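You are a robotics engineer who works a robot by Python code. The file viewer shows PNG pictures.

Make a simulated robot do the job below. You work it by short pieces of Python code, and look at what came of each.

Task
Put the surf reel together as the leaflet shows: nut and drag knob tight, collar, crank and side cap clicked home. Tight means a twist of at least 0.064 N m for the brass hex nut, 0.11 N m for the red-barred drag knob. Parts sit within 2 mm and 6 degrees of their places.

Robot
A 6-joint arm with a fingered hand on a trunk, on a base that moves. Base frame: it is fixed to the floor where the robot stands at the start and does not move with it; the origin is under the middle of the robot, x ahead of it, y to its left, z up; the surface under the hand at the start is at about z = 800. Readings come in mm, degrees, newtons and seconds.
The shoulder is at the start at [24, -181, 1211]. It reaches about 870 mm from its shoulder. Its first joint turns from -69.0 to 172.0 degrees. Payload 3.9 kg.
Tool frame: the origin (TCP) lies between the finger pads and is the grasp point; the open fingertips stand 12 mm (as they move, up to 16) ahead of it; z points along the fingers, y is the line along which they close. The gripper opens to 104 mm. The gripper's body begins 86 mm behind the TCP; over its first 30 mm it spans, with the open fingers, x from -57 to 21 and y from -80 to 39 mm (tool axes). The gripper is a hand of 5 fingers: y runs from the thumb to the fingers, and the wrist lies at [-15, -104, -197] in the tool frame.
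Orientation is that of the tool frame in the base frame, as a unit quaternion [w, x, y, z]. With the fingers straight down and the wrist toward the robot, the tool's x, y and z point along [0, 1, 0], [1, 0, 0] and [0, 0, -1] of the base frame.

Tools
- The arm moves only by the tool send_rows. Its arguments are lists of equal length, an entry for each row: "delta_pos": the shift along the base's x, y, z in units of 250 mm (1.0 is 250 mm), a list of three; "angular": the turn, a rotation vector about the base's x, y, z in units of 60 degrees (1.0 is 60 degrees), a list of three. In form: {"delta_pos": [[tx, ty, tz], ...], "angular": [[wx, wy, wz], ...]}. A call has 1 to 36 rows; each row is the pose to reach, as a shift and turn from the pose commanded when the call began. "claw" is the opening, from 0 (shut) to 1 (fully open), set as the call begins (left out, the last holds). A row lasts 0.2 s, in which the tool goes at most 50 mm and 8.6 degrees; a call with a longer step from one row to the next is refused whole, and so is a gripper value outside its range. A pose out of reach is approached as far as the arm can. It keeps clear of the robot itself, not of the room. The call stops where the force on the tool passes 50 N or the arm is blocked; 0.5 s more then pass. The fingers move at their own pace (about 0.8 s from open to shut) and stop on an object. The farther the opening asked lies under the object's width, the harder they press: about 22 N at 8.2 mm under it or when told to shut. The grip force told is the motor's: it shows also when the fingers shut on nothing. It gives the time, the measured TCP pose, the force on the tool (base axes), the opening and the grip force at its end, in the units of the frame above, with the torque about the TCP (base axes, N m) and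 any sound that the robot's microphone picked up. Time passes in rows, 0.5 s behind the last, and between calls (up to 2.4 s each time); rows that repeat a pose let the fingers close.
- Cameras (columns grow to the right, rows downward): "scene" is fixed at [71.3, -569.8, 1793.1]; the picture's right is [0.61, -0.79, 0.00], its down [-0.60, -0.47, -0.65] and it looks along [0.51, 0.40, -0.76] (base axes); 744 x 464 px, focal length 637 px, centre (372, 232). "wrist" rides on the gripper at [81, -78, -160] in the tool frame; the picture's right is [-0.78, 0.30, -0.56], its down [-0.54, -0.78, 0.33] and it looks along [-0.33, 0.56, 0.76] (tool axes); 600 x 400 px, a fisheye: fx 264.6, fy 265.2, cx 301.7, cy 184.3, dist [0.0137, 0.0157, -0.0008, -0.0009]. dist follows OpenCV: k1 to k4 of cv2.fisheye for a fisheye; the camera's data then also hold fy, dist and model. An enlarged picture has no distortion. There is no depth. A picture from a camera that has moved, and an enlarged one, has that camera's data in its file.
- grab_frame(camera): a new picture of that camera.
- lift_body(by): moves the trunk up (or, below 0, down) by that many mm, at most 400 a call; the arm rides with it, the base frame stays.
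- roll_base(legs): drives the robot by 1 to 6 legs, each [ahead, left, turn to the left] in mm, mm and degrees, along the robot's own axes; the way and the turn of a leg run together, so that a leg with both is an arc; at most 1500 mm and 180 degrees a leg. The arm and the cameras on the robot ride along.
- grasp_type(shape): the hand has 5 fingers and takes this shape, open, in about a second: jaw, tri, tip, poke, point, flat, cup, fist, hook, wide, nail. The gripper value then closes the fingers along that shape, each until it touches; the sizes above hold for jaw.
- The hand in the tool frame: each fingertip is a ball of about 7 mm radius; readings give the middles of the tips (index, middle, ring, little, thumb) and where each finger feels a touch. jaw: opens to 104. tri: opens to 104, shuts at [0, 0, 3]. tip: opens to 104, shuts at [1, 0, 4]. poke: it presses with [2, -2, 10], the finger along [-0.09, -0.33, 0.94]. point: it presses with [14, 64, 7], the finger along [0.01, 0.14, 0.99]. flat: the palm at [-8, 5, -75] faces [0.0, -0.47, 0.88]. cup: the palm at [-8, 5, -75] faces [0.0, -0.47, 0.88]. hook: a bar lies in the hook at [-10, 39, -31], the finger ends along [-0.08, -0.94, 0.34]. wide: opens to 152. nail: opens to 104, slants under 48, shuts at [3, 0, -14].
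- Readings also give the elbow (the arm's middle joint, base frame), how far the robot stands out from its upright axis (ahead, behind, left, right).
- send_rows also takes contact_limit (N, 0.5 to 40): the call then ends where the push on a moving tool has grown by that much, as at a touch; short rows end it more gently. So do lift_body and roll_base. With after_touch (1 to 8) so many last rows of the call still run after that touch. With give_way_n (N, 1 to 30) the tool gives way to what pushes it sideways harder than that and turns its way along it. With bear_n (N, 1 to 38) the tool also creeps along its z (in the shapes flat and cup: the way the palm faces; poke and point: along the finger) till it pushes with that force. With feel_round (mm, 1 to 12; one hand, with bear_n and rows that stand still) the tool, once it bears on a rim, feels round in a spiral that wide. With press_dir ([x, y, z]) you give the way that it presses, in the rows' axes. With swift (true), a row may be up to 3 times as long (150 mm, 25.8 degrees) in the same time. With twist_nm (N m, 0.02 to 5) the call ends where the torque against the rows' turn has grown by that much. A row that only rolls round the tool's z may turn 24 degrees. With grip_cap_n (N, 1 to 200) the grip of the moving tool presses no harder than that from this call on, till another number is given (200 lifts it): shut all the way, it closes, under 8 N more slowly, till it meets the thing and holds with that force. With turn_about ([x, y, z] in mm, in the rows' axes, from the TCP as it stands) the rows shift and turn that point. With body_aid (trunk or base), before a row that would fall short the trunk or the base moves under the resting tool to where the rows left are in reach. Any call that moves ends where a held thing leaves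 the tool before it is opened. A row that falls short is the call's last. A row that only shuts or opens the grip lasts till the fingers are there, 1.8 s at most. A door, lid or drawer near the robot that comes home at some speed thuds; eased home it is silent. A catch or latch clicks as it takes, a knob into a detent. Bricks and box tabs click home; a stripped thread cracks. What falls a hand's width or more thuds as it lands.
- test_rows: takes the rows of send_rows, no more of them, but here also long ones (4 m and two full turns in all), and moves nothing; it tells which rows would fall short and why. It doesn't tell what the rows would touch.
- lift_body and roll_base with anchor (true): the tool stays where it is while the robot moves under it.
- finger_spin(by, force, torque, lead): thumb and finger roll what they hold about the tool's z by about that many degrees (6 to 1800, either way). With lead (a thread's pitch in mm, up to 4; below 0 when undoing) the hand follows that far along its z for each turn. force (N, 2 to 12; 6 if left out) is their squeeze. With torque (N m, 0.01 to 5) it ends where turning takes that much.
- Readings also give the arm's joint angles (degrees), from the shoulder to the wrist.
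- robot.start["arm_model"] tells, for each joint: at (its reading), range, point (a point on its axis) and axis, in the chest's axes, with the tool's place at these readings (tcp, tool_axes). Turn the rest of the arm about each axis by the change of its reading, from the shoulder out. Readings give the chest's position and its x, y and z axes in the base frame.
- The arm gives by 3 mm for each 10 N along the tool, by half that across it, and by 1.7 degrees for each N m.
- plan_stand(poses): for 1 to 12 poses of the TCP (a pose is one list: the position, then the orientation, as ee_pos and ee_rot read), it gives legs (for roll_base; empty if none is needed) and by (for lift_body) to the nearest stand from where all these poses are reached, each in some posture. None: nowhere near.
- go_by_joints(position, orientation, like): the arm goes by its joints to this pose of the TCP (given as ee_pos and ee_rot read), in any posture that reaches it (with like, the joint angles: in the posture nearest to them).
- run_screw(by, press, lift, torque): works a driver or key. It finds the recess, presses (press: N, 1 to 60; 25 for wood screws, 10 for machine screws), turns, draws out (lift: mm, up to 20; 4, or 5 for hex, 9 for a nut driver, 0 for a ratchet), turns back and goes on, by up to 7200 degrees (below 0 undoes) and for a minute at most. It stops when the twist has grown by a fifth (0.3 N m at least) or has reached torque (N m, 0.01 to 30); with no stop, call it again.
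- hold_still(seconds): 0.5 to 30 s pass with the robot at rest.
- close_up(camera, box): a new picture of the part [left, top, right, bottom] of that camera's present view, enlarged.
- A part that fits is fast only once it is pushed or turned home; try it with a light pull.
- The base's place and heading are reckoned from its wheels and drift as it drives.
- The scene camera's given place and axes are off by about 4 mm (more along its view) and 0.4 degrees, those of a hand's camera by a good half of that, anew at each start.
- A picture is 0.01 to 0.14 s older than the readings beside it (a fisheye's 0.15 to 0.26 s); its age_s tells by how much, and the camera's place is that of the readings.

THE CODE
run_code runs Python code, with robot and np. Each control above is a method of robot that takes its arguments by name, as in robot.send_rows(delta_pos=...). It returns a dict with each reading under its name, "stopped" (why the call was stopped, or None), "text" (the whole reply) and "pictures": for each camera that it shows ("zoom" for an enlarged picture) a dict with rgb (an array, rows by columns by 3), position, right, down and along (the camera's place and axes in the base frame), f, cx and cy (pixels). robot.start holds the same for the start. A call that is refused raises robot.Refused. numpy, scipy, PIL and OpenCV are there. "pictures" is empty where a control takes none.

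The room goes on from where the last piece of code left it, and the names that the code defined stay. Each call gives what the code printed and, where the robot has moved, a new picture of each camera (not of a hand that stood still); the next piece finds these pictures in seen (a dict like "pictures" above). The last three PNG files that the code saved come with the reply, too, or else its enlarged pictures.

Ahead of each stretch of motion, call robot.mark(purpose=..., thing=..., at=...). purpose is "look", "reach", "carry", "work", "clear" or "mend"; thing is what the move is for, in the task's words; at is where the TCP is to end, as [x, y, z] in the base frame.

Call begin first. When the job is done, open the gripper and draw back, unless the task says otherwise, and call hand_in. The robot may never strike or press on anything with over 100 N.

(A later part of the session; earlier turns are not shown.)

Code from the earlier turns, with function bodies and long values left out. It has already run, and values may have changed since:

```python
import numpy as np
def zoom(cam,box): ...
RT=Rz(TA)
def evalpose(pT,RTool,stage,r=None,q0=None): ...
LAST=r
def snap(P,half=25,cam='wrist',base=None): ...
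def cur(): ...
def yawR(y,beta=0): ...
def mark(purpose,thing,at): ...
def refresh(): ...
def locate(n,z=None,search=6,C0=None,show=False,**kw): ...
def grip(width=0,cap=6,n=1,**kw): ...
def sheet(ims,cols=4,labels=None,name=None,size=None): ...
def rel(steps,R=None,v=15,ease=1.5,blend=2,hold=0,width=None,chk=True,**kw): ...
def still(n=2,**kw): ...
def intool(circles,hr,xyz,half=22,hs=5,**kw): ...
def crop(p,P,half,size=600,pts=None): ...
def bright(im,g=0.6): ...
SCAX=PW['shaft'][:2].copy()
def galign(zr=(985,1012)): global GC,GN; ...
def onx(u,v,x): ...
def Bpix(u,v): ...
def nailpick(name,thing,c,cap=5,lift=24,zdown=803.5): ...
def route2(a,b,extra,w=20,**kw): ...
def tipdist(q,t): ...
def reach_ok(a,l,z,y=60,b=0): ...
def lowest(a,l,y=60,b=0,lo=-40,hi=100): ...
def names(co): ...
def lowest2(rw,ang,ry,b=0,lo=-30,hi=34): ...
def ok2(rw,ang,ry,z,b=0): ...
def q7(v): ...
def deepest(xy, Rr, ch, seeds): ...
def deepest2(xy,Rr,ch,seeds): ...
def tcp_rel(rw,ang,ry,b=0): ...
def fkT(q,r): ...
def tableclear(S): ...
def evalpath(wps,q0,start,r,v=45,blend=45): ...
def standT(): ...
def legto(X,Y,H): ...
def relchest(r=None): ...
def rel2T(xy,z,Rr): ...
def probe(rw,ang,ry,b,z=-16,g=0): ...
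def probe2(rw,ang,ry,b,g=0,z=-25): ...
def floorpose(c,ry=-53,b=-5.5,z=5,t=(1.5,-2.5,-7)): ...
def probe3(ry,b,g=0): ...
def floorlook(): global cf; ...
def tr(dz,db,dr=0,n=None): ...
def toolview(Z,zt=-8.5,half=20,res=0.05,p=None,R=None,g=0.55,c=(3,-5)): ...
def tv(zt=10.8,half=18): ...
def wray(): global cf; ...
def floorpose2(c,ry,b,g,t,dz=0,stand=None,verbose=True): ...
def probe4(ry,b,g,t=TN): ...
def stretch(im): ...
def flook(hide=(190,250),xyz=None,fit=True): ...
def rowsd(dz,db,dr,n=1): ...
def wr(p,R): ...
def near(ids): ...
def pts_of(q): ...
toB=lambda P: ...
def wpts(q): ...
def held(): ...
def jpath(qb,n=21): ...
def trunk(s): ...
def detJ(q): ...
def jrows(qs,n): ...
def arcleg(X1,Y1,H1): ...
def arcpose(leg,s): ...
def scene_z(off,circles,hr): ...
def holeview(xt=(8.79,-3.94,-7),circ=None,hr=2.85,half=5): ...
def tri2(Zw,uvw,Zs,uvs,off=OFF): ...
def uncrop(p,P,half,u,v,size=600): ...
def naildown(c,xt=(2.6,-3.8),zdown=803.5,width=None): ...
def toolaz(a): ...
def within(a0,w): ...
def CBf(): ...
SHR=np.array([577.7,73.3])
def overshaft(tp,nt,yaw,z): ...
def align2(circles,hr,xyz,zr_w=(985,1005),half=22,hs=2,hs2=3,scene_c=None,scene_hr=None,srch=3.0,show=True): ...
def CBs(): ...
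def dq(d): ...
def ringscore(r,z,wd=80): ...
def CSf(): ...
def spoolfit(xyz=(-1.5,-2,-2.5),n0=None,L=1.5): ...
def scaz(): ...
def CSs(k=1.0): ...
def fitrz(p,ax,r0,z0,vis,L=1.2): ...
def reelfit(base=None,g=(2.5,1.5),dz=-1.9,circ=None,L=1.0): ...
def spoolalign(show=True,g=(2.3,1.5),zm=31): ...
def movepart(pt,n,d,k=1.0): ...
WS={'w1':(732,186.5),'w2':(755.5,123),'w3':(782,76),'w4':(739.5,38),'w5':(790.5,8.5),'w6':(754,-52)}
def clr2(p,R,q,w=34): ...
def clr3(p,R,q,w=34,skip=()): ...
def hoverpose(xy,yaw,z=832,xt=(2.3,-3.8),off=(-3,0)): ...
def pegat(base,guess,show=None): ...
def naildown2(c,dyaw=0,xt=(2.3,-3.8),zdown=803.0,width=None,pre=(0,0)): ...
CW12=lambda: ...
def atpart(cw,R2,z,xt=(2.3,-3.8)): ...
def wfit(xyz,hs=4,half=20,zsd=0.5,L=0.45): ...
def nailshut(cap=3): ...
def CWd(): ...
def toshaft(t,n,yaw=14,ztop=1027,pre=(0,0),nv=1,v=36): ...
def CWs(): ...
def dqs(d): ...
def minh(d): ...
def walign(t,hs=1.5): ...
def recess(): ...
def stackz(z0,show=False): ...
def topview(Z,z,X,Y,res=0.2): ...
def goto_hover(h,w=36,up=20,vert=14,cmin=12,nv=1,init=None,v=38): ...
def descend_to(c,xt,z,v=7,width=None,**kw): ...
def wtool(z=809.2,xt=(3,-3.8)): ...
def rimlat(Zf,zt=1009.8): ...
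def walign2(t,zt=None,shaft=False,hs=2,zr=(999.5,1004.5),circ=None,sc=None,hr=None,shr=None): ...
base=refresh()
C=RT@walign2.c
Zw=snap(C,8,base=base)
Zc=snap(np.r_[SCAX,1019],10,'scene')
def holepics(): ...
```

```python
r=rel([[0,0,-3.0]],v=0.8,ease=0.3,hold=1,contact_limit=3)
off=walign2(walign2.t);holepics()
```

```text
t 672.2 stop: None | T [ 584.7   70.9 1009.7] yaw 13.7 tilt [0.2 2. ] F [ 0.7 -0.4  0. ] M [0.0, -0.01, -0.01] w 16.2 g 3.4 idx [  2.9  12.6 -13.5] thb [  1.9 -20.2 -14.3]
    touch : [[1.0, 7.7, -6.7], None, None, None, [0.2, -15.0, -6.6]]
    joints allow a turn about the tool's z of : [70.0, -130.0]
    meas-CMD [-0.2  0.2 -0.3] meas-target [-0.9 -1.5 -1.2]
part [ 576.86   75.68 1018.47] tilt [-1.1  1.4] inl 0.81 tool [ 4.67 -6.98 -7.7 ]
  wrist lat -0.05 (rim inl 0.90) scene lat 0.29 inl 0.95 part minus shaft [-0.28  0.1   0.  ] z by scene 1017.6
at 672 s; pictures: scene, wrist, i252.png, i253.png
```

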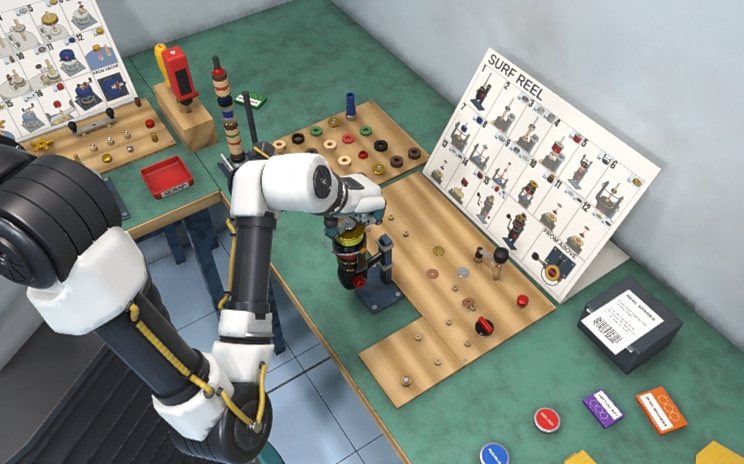

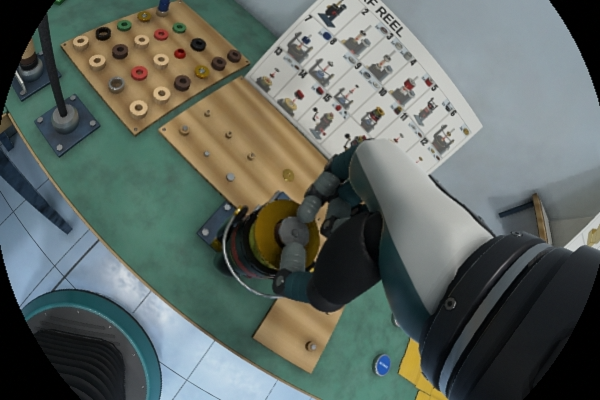

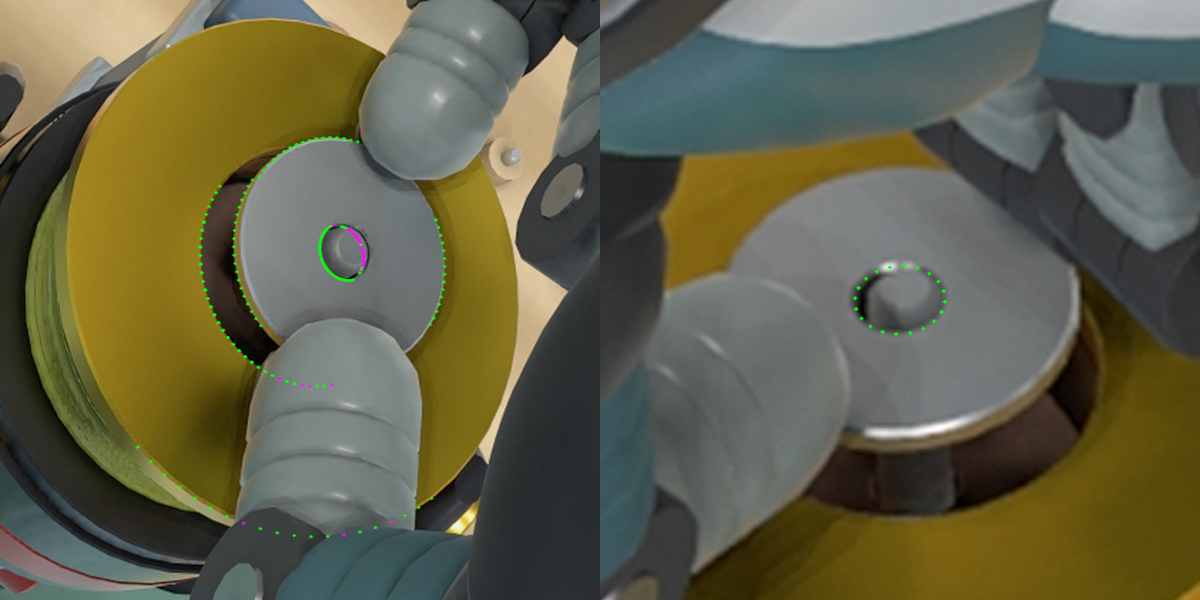

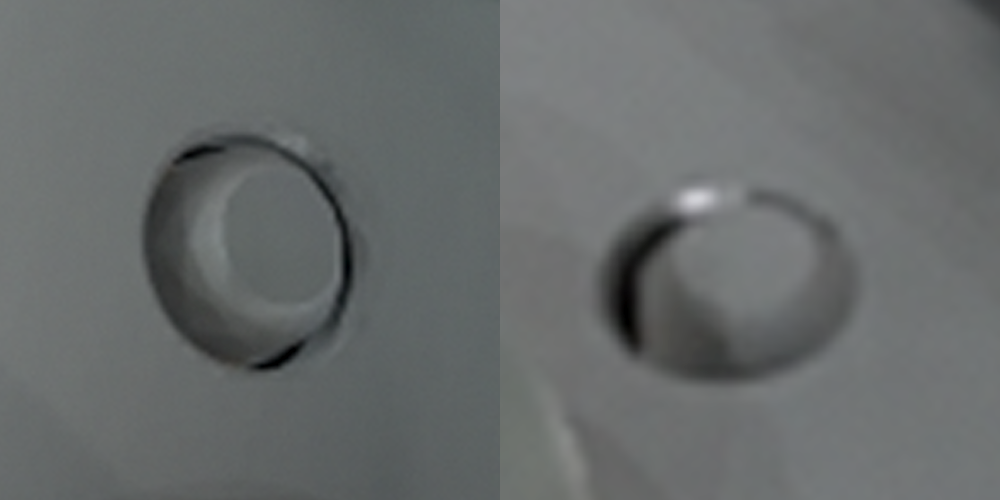

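```python
r=rel([[0,0,-3.5]],v=2,ease=0.4)
p,R=cur();mark('clear','steel washer',p+[0,0,20])
r=grip(30,200,1);recess();stackz(1000)
```

```text
t 672.9 stop: None | T [ 584.9   70.8 1006.2] yaw 13.7 tilt [0.1 2. ] F [-0.1  0.8 -0.4] M [-0.02, 0.0, 0.02] w 16.2 g 2.7 idx [  3.1  12.6 -13.2] thb [  1.9 -20.2 -14.3]
    touch : [[2.4, 7.6, -6.5], None, None, None, [-0.3, -15.0, -7.0]]
    joints allow a turn about the tool's z of : [70.0, -130.0]
    meas-CMD [ 0.   0.1 -0.3] meas-target [ 0.2 -2.3 -1. ]
t 674.2 stop: None | T [ 584.7   70.5 1006.3] yaw 13.7 tilt [0.2 2. ] F [ 0.1 -0.2  0. ] M [0.02, 0.03, 0.0] w 30.4 g 0.1 idx [  2.3  22.2 -14. ] thb [  2.4 -23.4 -14.5]
    mean force : [0.08, 0.15, 0.02]
    joints allow a turn about the tool's z of : [70.0, -130.0]
rim z 1009.70 washer z 1000.20 depth 9.50
at 674 s; pictures: scene, wrist, i254.png
```

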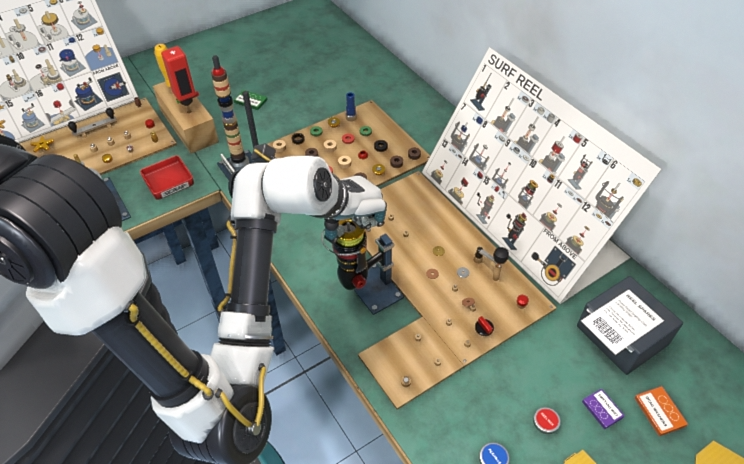

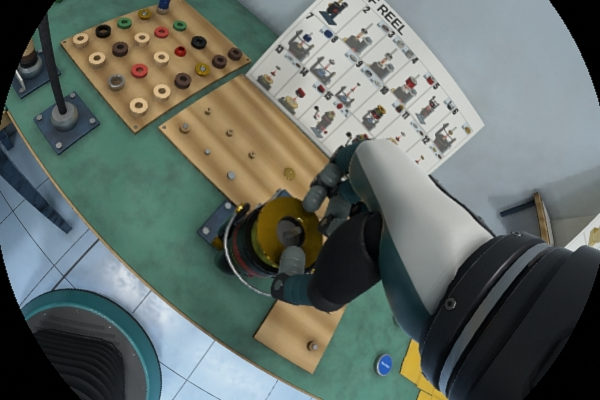

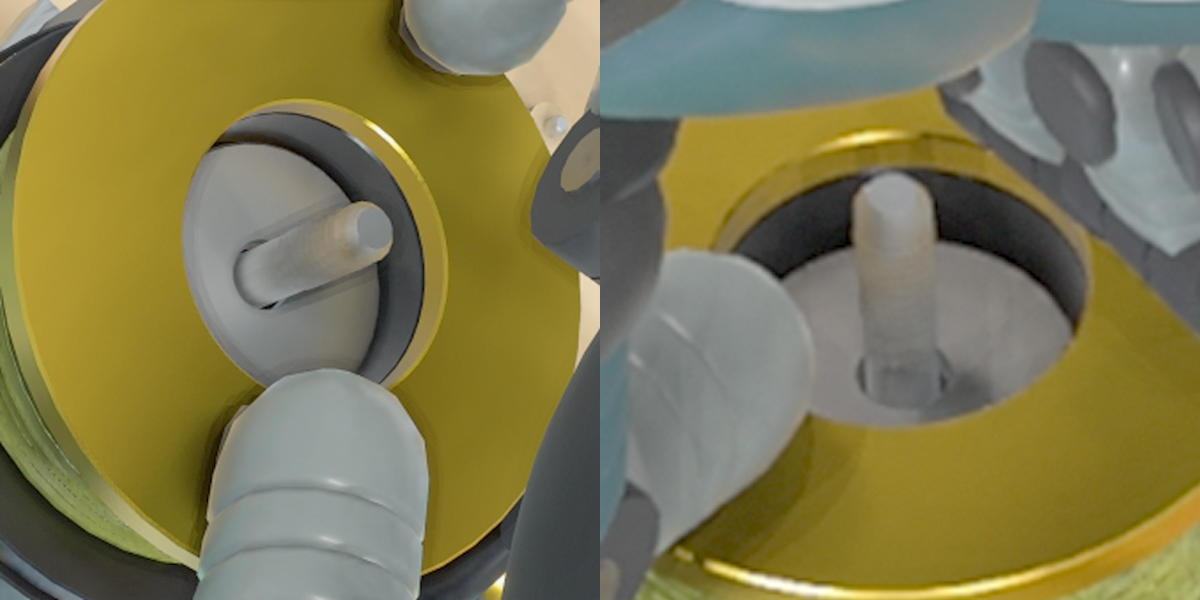

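```python
h=hoverpose(WS['w4'],67,xt=(2.0,-3.8),off=(-2.5,1.5))
mark('reach','brown washer',h[0]-[0,0,31])
r=goto_hover(h,w=35,cmin=18,vert=20)
c=locate('w4',z=809,search=8,show=True);p,R=cur();e=(c-p-R@[2,-3.8,0])[:2];print(e,minh(e))
```

```text
route [[618.0, 71.0, 1080.0, 15.0]] len 454 pen 6 margin 9 clear 18 q2max 44
check: rows 12 margin 10 clearance 31 ('rotor', 7) step 15 q [ 19.  33.   0.  64.  60. -63. -54.]
t 678.1 stop: None | T [740.   43.2 832.4] yaw 66.8 tilt [-0.1  0.1] F [-0.9  1.   0.4] M [-0.02, -0.03, -0.01] w 35.5 g 0.0 idx [  1.6  25.4 -13.7] thb [  2.7 -25.2 -14.6]
    joints allow a turn about the tool's z of : [160.0, -30.0]
    meas-CMD [-0.5  0.8  0.2] meas-target [-0.3  1.   0.4]
w4 at [734.88  33.66 809.  ] shift [-4.62 -4.29  0.  ] r 11.97 inl 0.90
[-0.85712315 -7.4020314 ] (np.float64(12.070594649443555), array([-8.300e+00, -1.210e+01, -3.000e-01,  4.561e+02,  2.000e+00,
        2.500e+00]))
at 678 s; pictures: scene, wrist, i255.png
```

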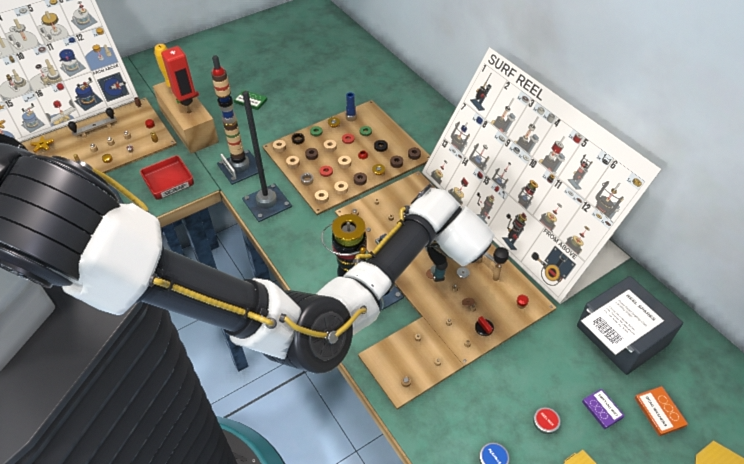

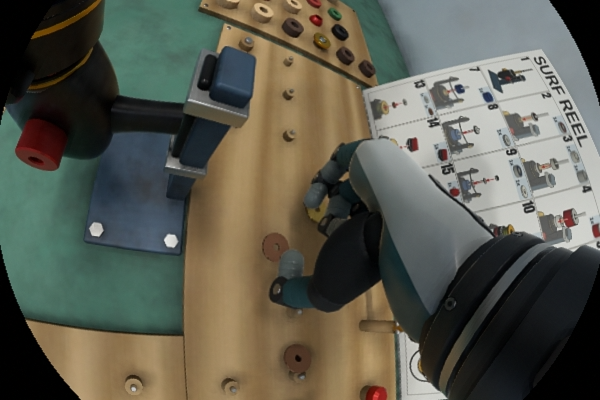

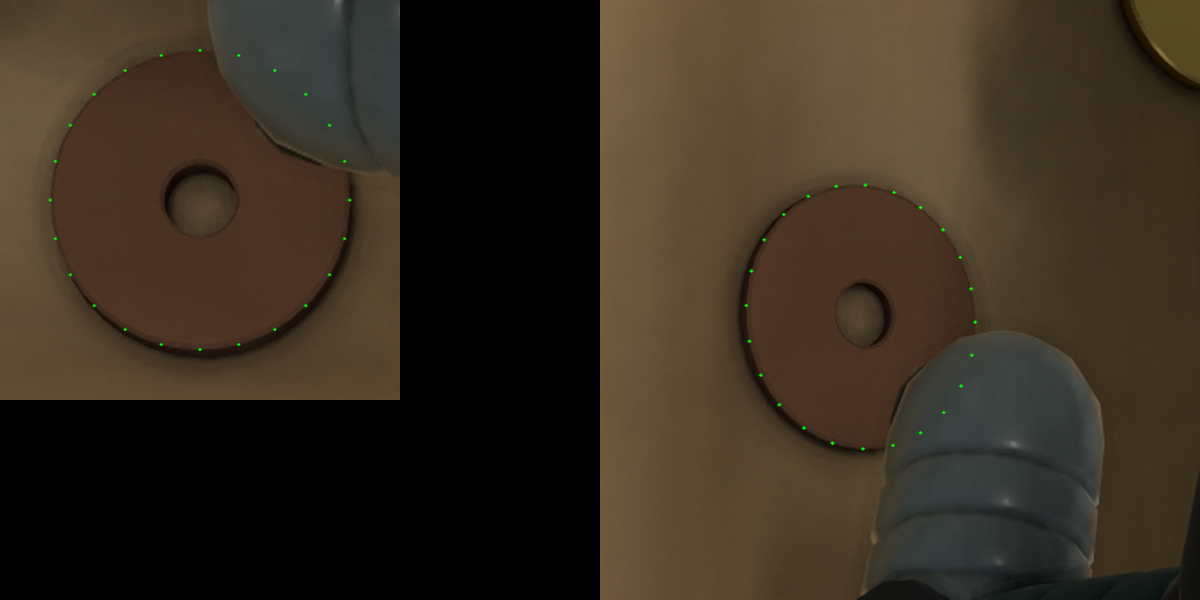

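```python
base=refresh();V2={}
V2['w6']=snap(RT@np.array([750,-56,813]),24,base=base);V2['redboss']=zoom('wrist',[0,95,110,205]);V2['base']=base;V2['last']=dict(LAST)
p,R=cur();e=np.r_[(c-p-R@[2,-3.8,0])[:2],0];dz=806.5-p[2]
r=rel([e+[0,0,dz*0.8],e+[0,0,dz]],v=7,ease=1,blend=2,hold=1)
t=wtool()
sheet([bright(V2['w6']['rgb'],0.7),bright(V2['redboss']['rgb'],0.6),bright(intool.im,0.6)],3)
```

```text
t 679.6 stop: None | T [740.4  36.5 806.4] yaw 66.8 tilt [-0.1  0.1] F [-0.4  0.7 -0.7] M [0.02, 0.02, 0.01] w 35.5 g 0.1 idx [  1.6  25.4 -13.7] thb [  2.7 -25.2 -14.6]
    joints allow a turn about the tool's z of : [150.0, -20.0]
    meas-CMD [0.7 1.5 1.2] meas-target [ 2.2  0.1 -0.1]
tool [ 3.45 -3.51 -2.8 ] table [735.14  35.27 808.65] tilt [ 0.1 -0.6] inl 0.93
at 680 s; pictures: scene, wrist, i256.png
```

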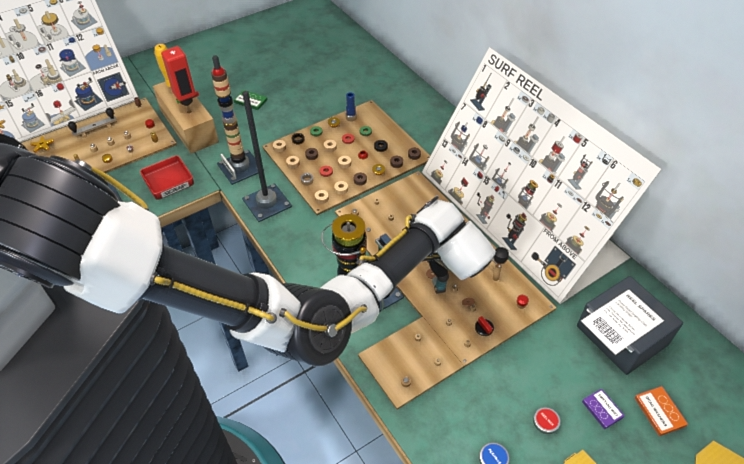

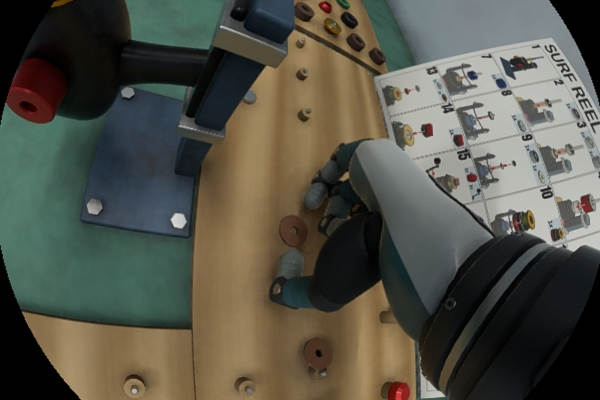

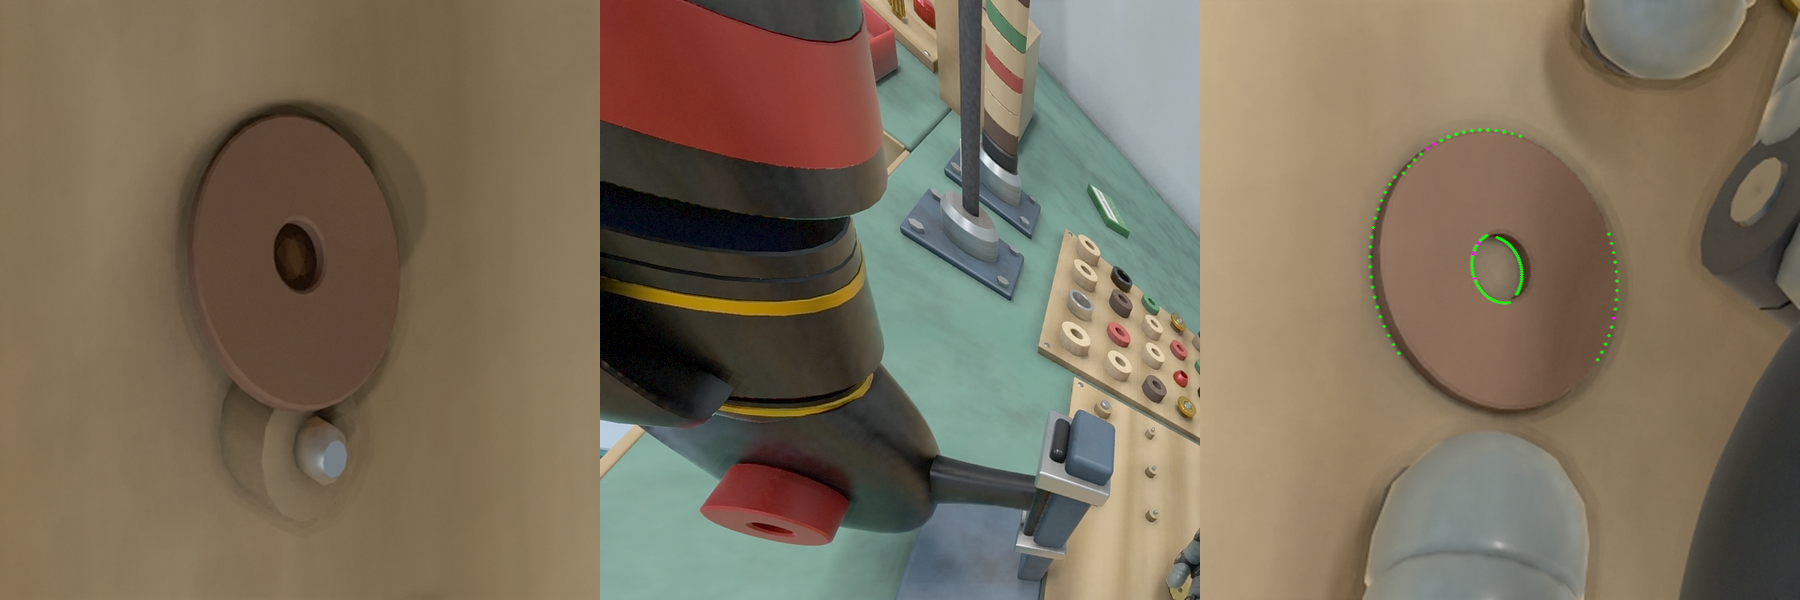

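```python
base=refresh();V2['redboss2']=zoom('wrist',[2,55,72,125]);V2['w6b']=snap(RT@np.array([750,-56,813]),24,base=base);V2['base2']=base
def setnails(t,xt=(2.0,-3.8),dz=-4,k=0.7):
    p,R=cur();e=R@np.array([(t[0]-xt[0])*k,(t[1]-xt[1])*k*(abs(t[1]-xt[1])>1.5),0]);e[2]=0
    r=rel([e+[0,0,dz]],v=2.5,ease=0.5);r=still(4,bear_n=3)
    return intool(CWd(),[12,3.0],(2.5,-3.8,-8.3),half=20,hs=4,zsd=0.5,L=0.45,tiltsd=1,n=90)
def shutlift(name):
    r=nailshut(3);mark('carry',name,np.r_[SHR,1017])
    r=rel([[0,0,24]],v=8,ease=1,hold=1)
    return intool(CWd(),[12,3.0],(5,-5.5,-8.1),half=20,hs=6,zsd=0.5,L=0.5,n=90)
t=setnails(t)
if -1<t[0]<4.2 and abs(t[1]+3.8)<3: t=shutlift('brown washer')
sheet([bright(V2['redboss2']['rgb'],0.6),bright(intool.im,0.6),bright(tv(t[2],18),0.6)],3)
```

```text
t 680.2 stop: None | T [738.7  35.3 801.2] yaw 66.8 tilt [-0.1  0.1] F [-0.3 -0.4  0.6] M [0.0, 0.0, 0.01] w 35.5 g 0.0 idx [  1.6  25.4 -13.7] thb [  2.7 -25.2 -14.6]
    touch : [[5.7, 21.3, -6.3], None, None, None, None]
    joints allow a turn about the tool's z of : [150.0, -20.0]
    meas-CMD [-0.  -0.1 -0. ] meas-target [-0.  -2.3 -0.6]
t 681.5 stop: None | T [738.1  36.2 800.7] yaw 66.9 tilt [-0.1  0.2] F [-0.7  0.8  2.7] M [0.06, -0.04, -0.01] w 35.2 g 0.1 idx [  1.9  24.2 -13.6] thb [  0.4 -25.  -15.1]
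    mean force : [0.26, 0.15, 2.78]
    touch : [[4.7, 19.5, -7.4], None, None, None, None]
    joints allow a turn about the tool's z of : [150.0, -20.0]
tool [ 2.01 -3.14 -8.3 ] table [734.67  35.74 809.1 ] tilt [-0.4 -0.7] inl 0.90
t 682.8 stop: None | T [738.7  35.4 802. ] yaw 66.9 tilt [-0.1  0.1] F [-0.3  0.1  3. ] M [0.0, -0.02, 0.02] w 19.0 g 2.7 idx [  3.6  15.6 -14.5] thb [  2.2 -18.  -14.9]
    mean force : [0.53, 0.06, 3.88]
    touch : [[1.8, 12.7, -7.7], None, None, None, [0.0, -14.3, -8.3]]
    joints allow a turn about the tool's z of : [150.0, -20.0]
t 684.0 stop: None | T [738.4  35.9 823. ] yaw 66.9 tilt [-0.1  0.1] F [-0.2 -1.  -0.2] M [-0.01, 0.01, 0.0] w 16.7 g 2.6 idx [  2.7  14.8 -13.8] thb [  2.2 -18.  -14.9]
    touch : [[-0.9, 10.3, -7.6], None, None, None, [-0.8, -11.1, -6.9]]
    joints allow a turn about the tool's z of : [160.0, -20.0]
    meas-CMD [-0.3  0.5 -2.2] meas-target [-0.3  0.5 -3. ]
tool [ 2.39 -5.13 -8.11] table [734.39  31.62 833.45] tilt [-0.5 -0.1] inl 0.92
at 684 s; pictures: scene, wrist, i257.png
```

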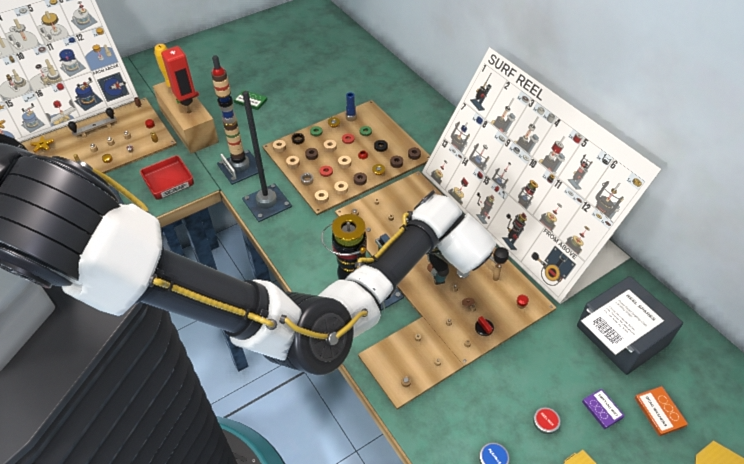

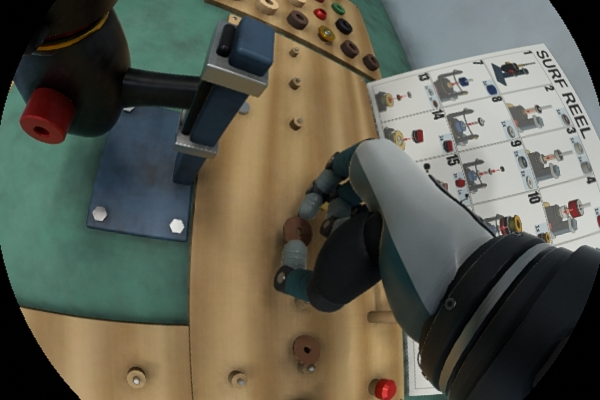

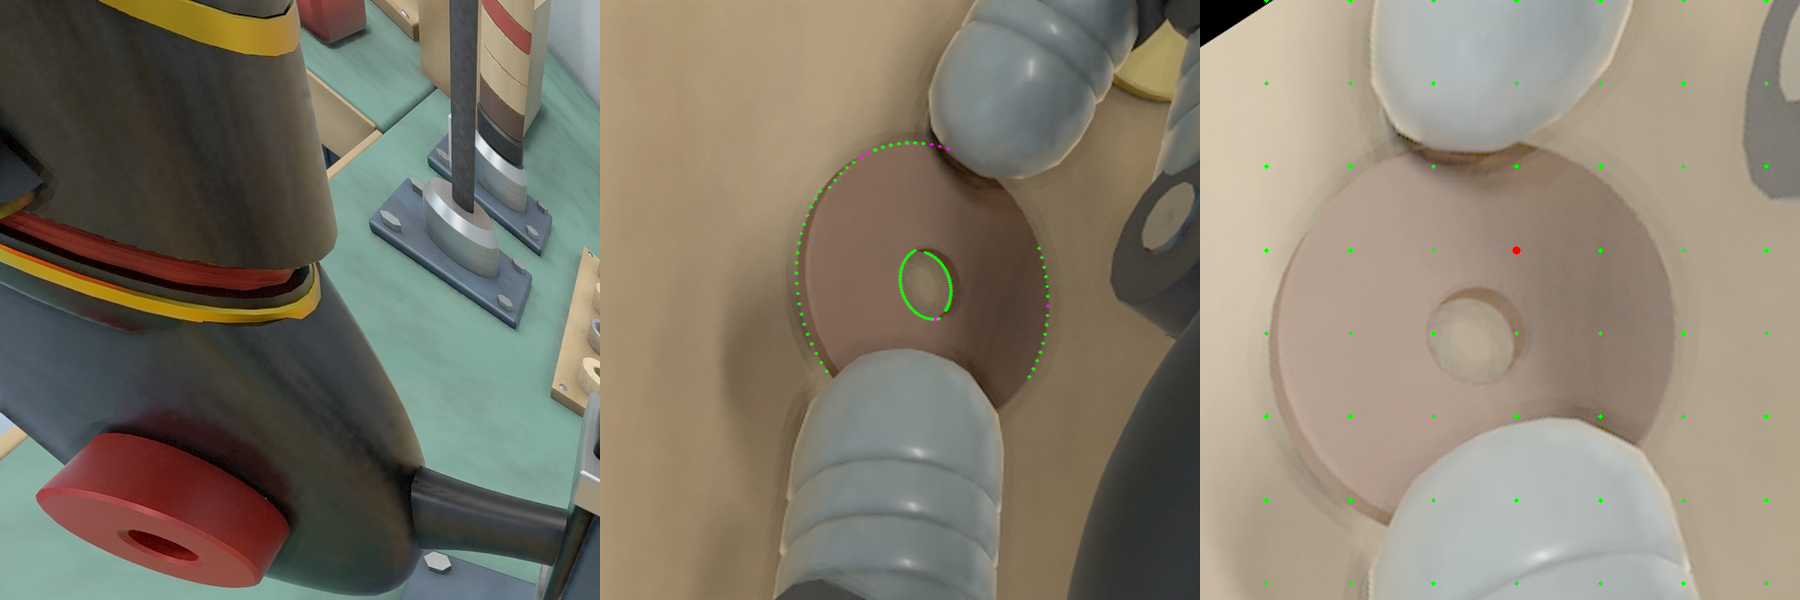

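```python
r=toshaft(t,intool.n,pre=(-1.3,0.3),ztop=1028)
off=walign2(t,shaft=True,zr=(1001,1005));print(minh(-off))
```

```text
route [[623.0, 60.0, 1064.0, 21.0]] len 471 pen 6 margin 9 clear 7 q2max 47
check: rows 17 margin 9 clearance 24 ('rotor', 7) step 14 q [ -5.  21.   0. 134.   4. -95.  31.]
t 688.6 stop: None | T [ 582.1   73.  1018.2] yaw 14.5 tilt [-0.   0.2] F [-0.6 -0.7  1.1] M [-0.01, -0.01, 0.01] w 16.7 g 3.0 idx [  2.9  15.3 -13.1] thb [  2.9 -18.2 -14.3]
    touch : [[-0.9, 9.4, -7.2], None, None, None, [-1.2, -12.5, -6.2]]
    joints allow a turn about the tool's z of : [70.0, -120.0]
    meas-CMD [-0.   0.4 -1.6] meas-target [ 0.2  0.4 -1.6]
part [ 576.35   74.89 1027.29] tilt [-0.6  0.6] inl 0.94 tool [ 2.59 -4.95 -8.11]
  shaft-rim lat -0.20 (r 2.45) stored -0.25
  wrist lat -0.01 (rim inl 0.90) scene lat 0.13 inl 0.96 part minus shaft [-0.11  0.05  0.  ] z by scene 1025.5
(np.float64(0.6842405913368533), array([-0. , -0.5,  0.1, -0.4,  0.1, -0.7]))
at 689 s; pictures: scene, wrist, i258.png
```

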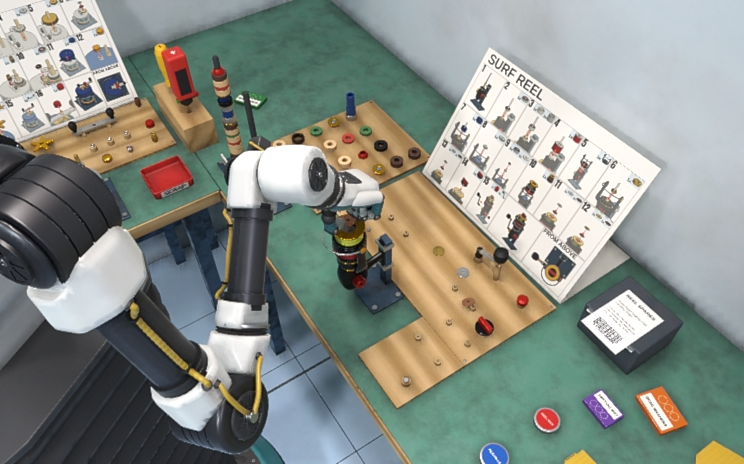

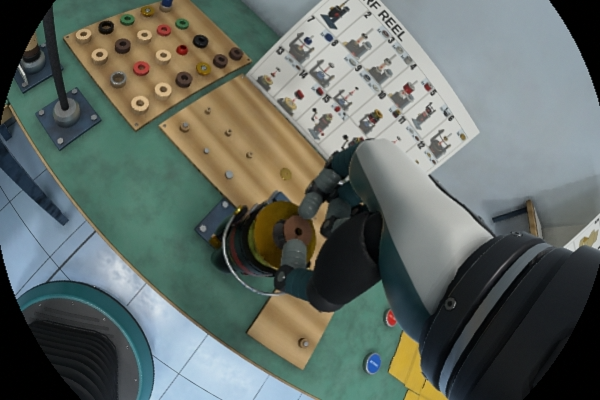

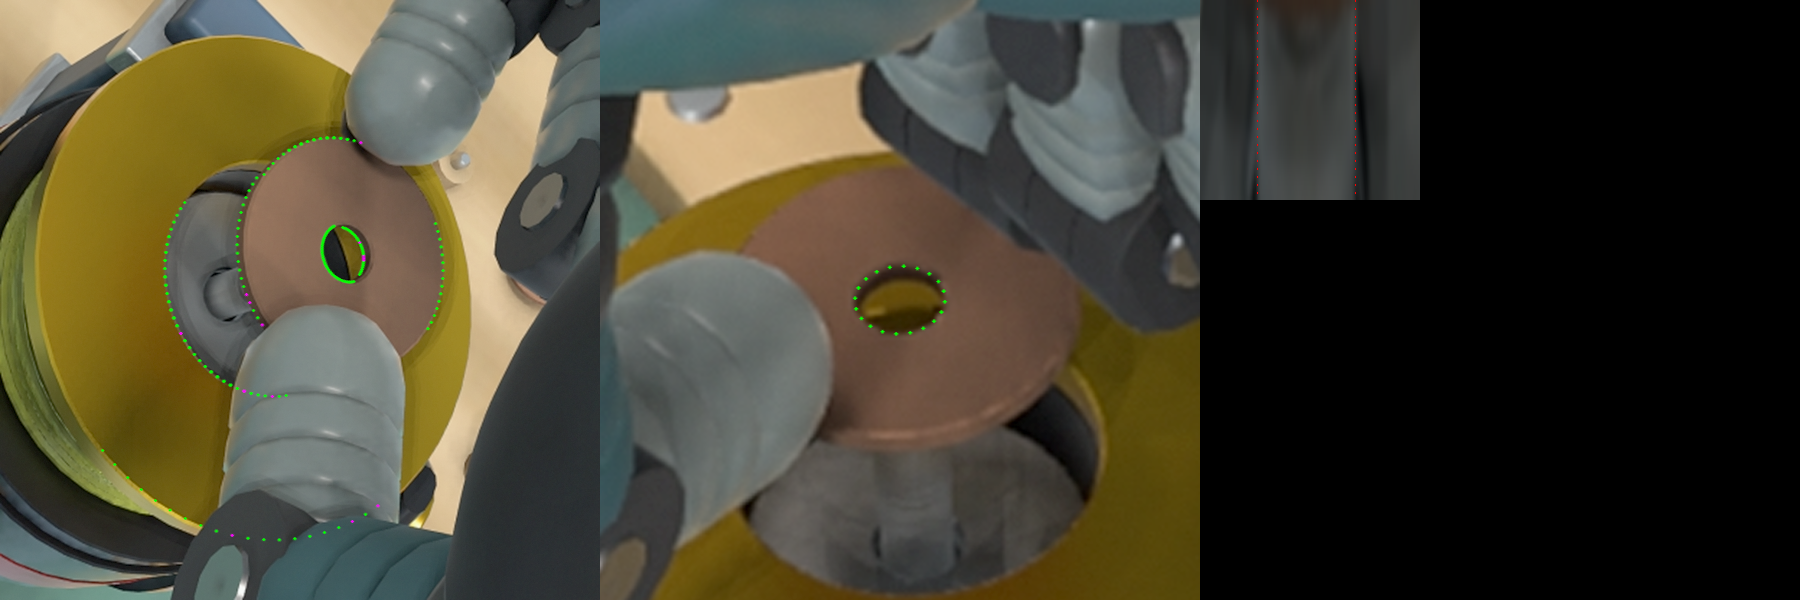

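```python
r=rel([[-0.2,-0.1,-4.0]],v=1.5,ease=0.4,hold=1)
off=walign2(walign2.t)
```

```text
t 689.3 stop: None | T [ 582.3   72.9 1015.2] yaw 14.5 tilt [-0.   0.2] F [ 0.3 -0.4 -0.3] M [-0.05, 0.01, 0.02] w 16.7 g 3.4 idx [  2.9  15.3 -13.1] thb [  2.9 -18.2 -14.3]
    touch : [[-1.1, 10.9, -7.4], None, None, None, [-1.0, -12.7, -6.7]]
    joints allow a turn about the tool's z of : [70.0, -120.0]
    meas-CMD [ 0.4  0.4 -0.6] meas-target [ 0.7 -0.7  0. ]
part [ 576.44   74.92 1023.16] tilt [-1.5  0.4] inl 0.93 tool [ 2.61 -4.99 -8.11]
  wrist lat 0.45 (rim inl 0.89) scene lat 0.47 inl 0.94 part minus shaft [-0.19  0.64  0.  ] z by scene 1022.3
at 689 s; pictures: scene, wrist, i259.png
```

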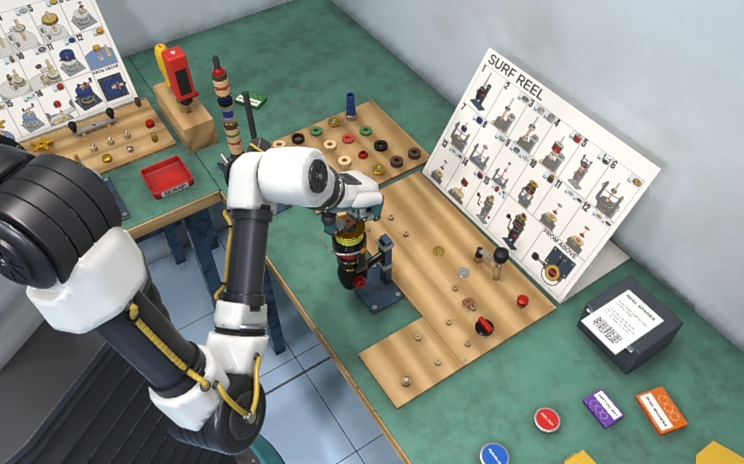

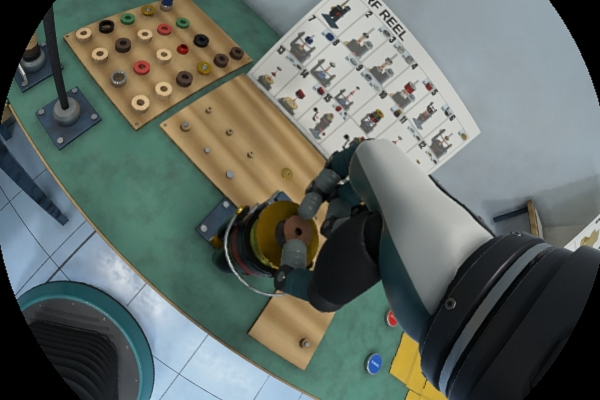

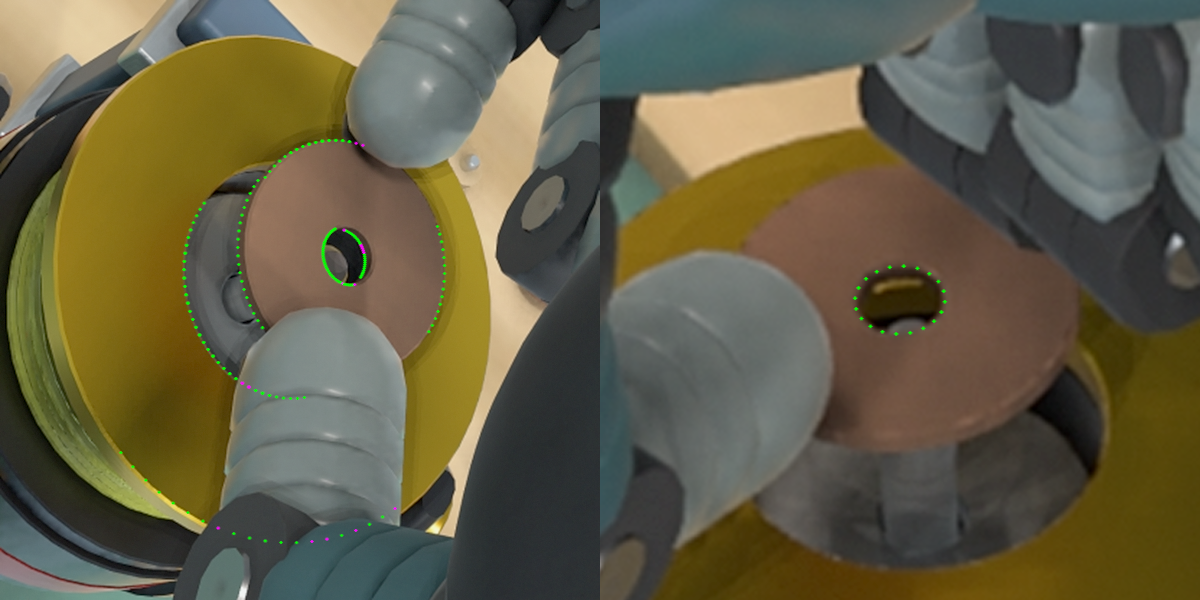

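```python
r=rel([[0.1,-0.7,-2.5],[0.1,-0.8,-8.3]],v=1.2,ease=0.3,blend=0.3,contact_limit=3)
recess()
```

```text
t 691.2 stop: None | T [ 582.9   71.1 1007.3] yaw 14.5 tilt [-0.   0.2] F [0.6 1.3 0.7] M [0.01, 0.03, 0.0] w 16.9 g 3.4 idx [  2.9  15.3 -13.1] thb [  2.8 -16.6 -14.7]
    touch : [[-0.4, 10.1, -8.1], None, None, None, [-1.1, -11.7, -7.4]]
    joints allow a turn about the tool's z of : [70.0, -120.0]
    meas-CMD [ 1.  -0.6 -0.2] meas-target [ 0.9 -1.8  0.6]
at 691 s; pictures: scene, wrist, i260.png
```

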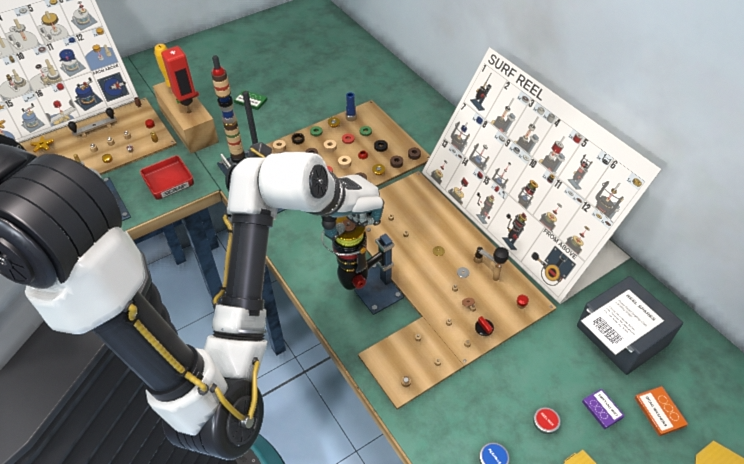

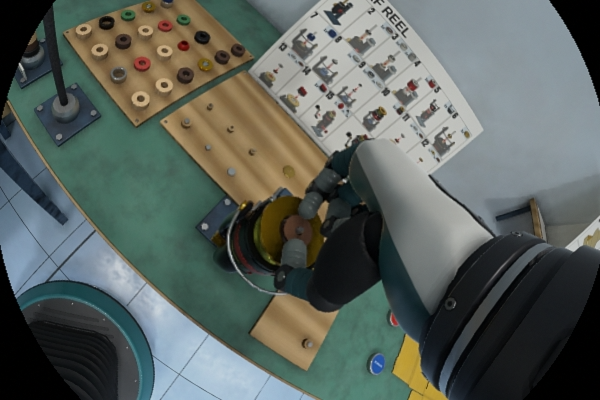

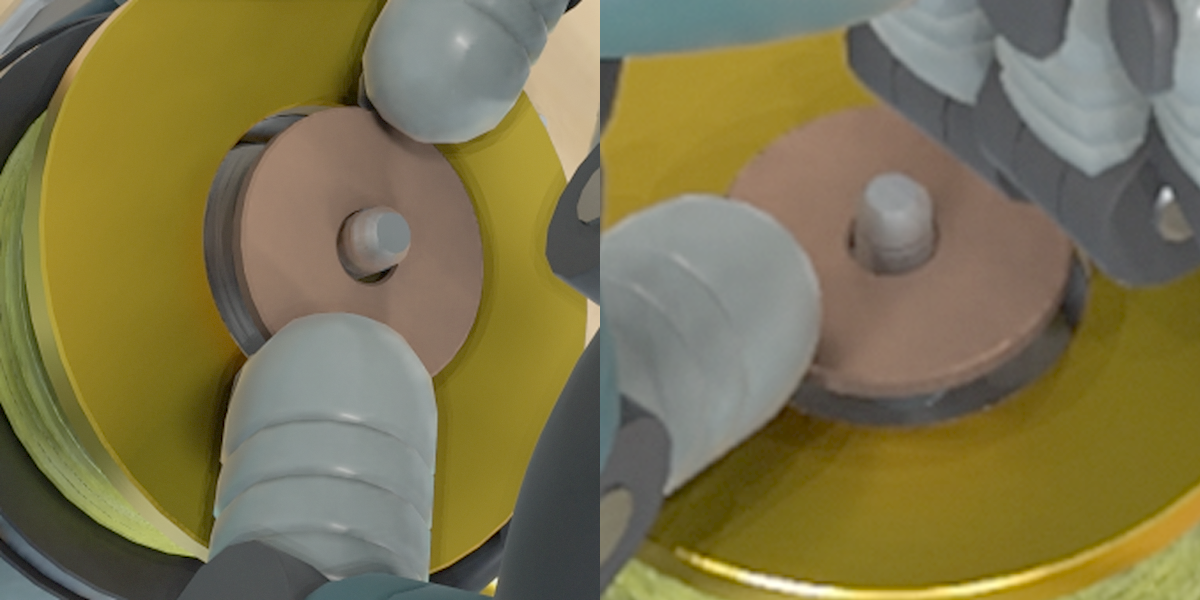

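```python
p,R=cur();mark('clear','brown washer',p+[0,0,20])
r=grip(30,200,1);recess();stackz(1001.7)
for y in (50,53,56,59):
    R_=yawR(y);p_=np.r_[np.array(WS['w3'])+[-4,-4],801]-R_@[2.,-3.8,0];m,c_,q,cc=evalpose(p_,R_,10);print(y,round(m),[(k,round(v[0]),int(v[1])) for k,v in clr3(p_,R_,q)[:3]])
```

```text
t 692.4 stop: None | T [ 582.6   70.5 1007. ] yaw 14.5 tilt [-0.   0.2] F [-0.6  0.1  0.4] M [0.01, 0.02, -0.01] w 29.6 g 0.1 idx [  1.8  22.2 -14.2] thb [  1.4 -22.6 -15.4]
    mean force : [0.58, 0.42, 0.04]
    joints allow a turn about the tool's z of : [70.0, -120.0]
rim z 1009.85 washer z 1002.15 depth 7.70
50 37 [('post', 16, 7), ('spool', 22, 41), ('rotor', 23, 41)]
53 38 [('post', 17, 7), ('spool', 27, 41), ('crank', 28, 16)]
56 37 [('post', 18, 7), ('crank', 28, 16), ('spool', 33, 41)]
59 33 [('post', 20, 7), ('crank', 29, 16), ('spool', 36, 7)]
at 692 s; pictures: scene, wrist, i261.png
```

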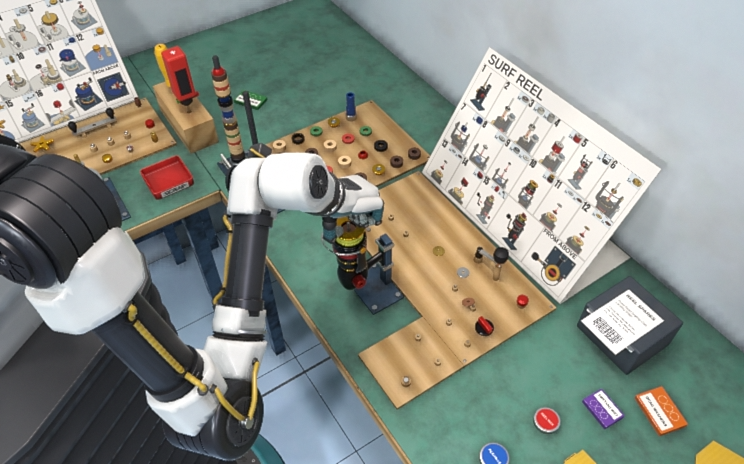

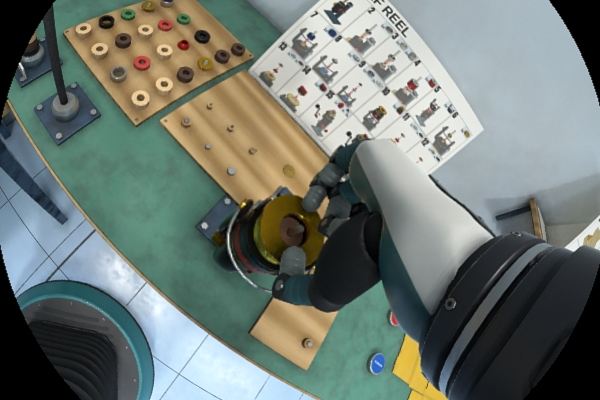

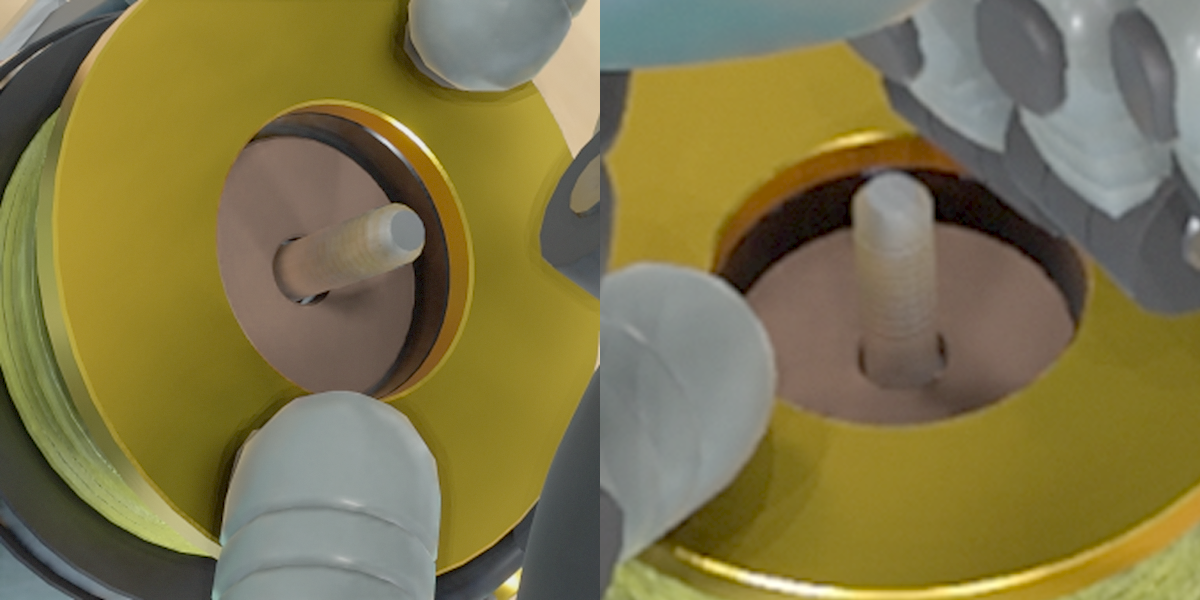

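```python
h=hoverpose(WS['w3'],55,xt=(2.0,-3.8),off=(-4.0,-4.5))
mark('reach','brass washer',h[0]-[0,0,31])
r=goto_hover(h,w=35,cmin=18,vert=20)
c=locate('w3',z=809,search=8,show=True);p,R=cur();e=(c-p-R@[2,-3.8,0])[:2];print(e,minh(e))
```

```text
route [[616.0, 71.0, 1073.0, 18.0]] len 458 pen 4 margin 9 clear 18 q2max 37
check: rows 11 margin 13 clearance 31 ('spool', 7) step 13 q [ 29.  27.   0.  53.  49. -56. -45.]
t 696.2 stop: None | T [781.2  75.1 831.1] yaw 55.0 tilt [0.  0.2] F [ 0.2 -0.3  0. ] M [0.01, 0.0, -0.03] w 34.8 g 0.1 idx [  2.   25.2 -14. ] thb [  0.4 -25.9 -15.9]
    joints allow a turn about the tool's z of : [120.0, -20.0]
    meas-CMD [ 0.   0.4 -1.4] meas-target [-0.6  1.6 -0.9]
w3 at [778.2   73.74 809.  ] shift [-4.14 -2.55  0.  ] r 11.93 inl 0.99
[ 0.99511681 -0.55034304] (np.float64(0.6547764905970941), array([ 2.9, -0.7,  1.6,  2.4,  0.4,  1.5]))
at 696 s; pictures: scene, wrist, i262.png
```

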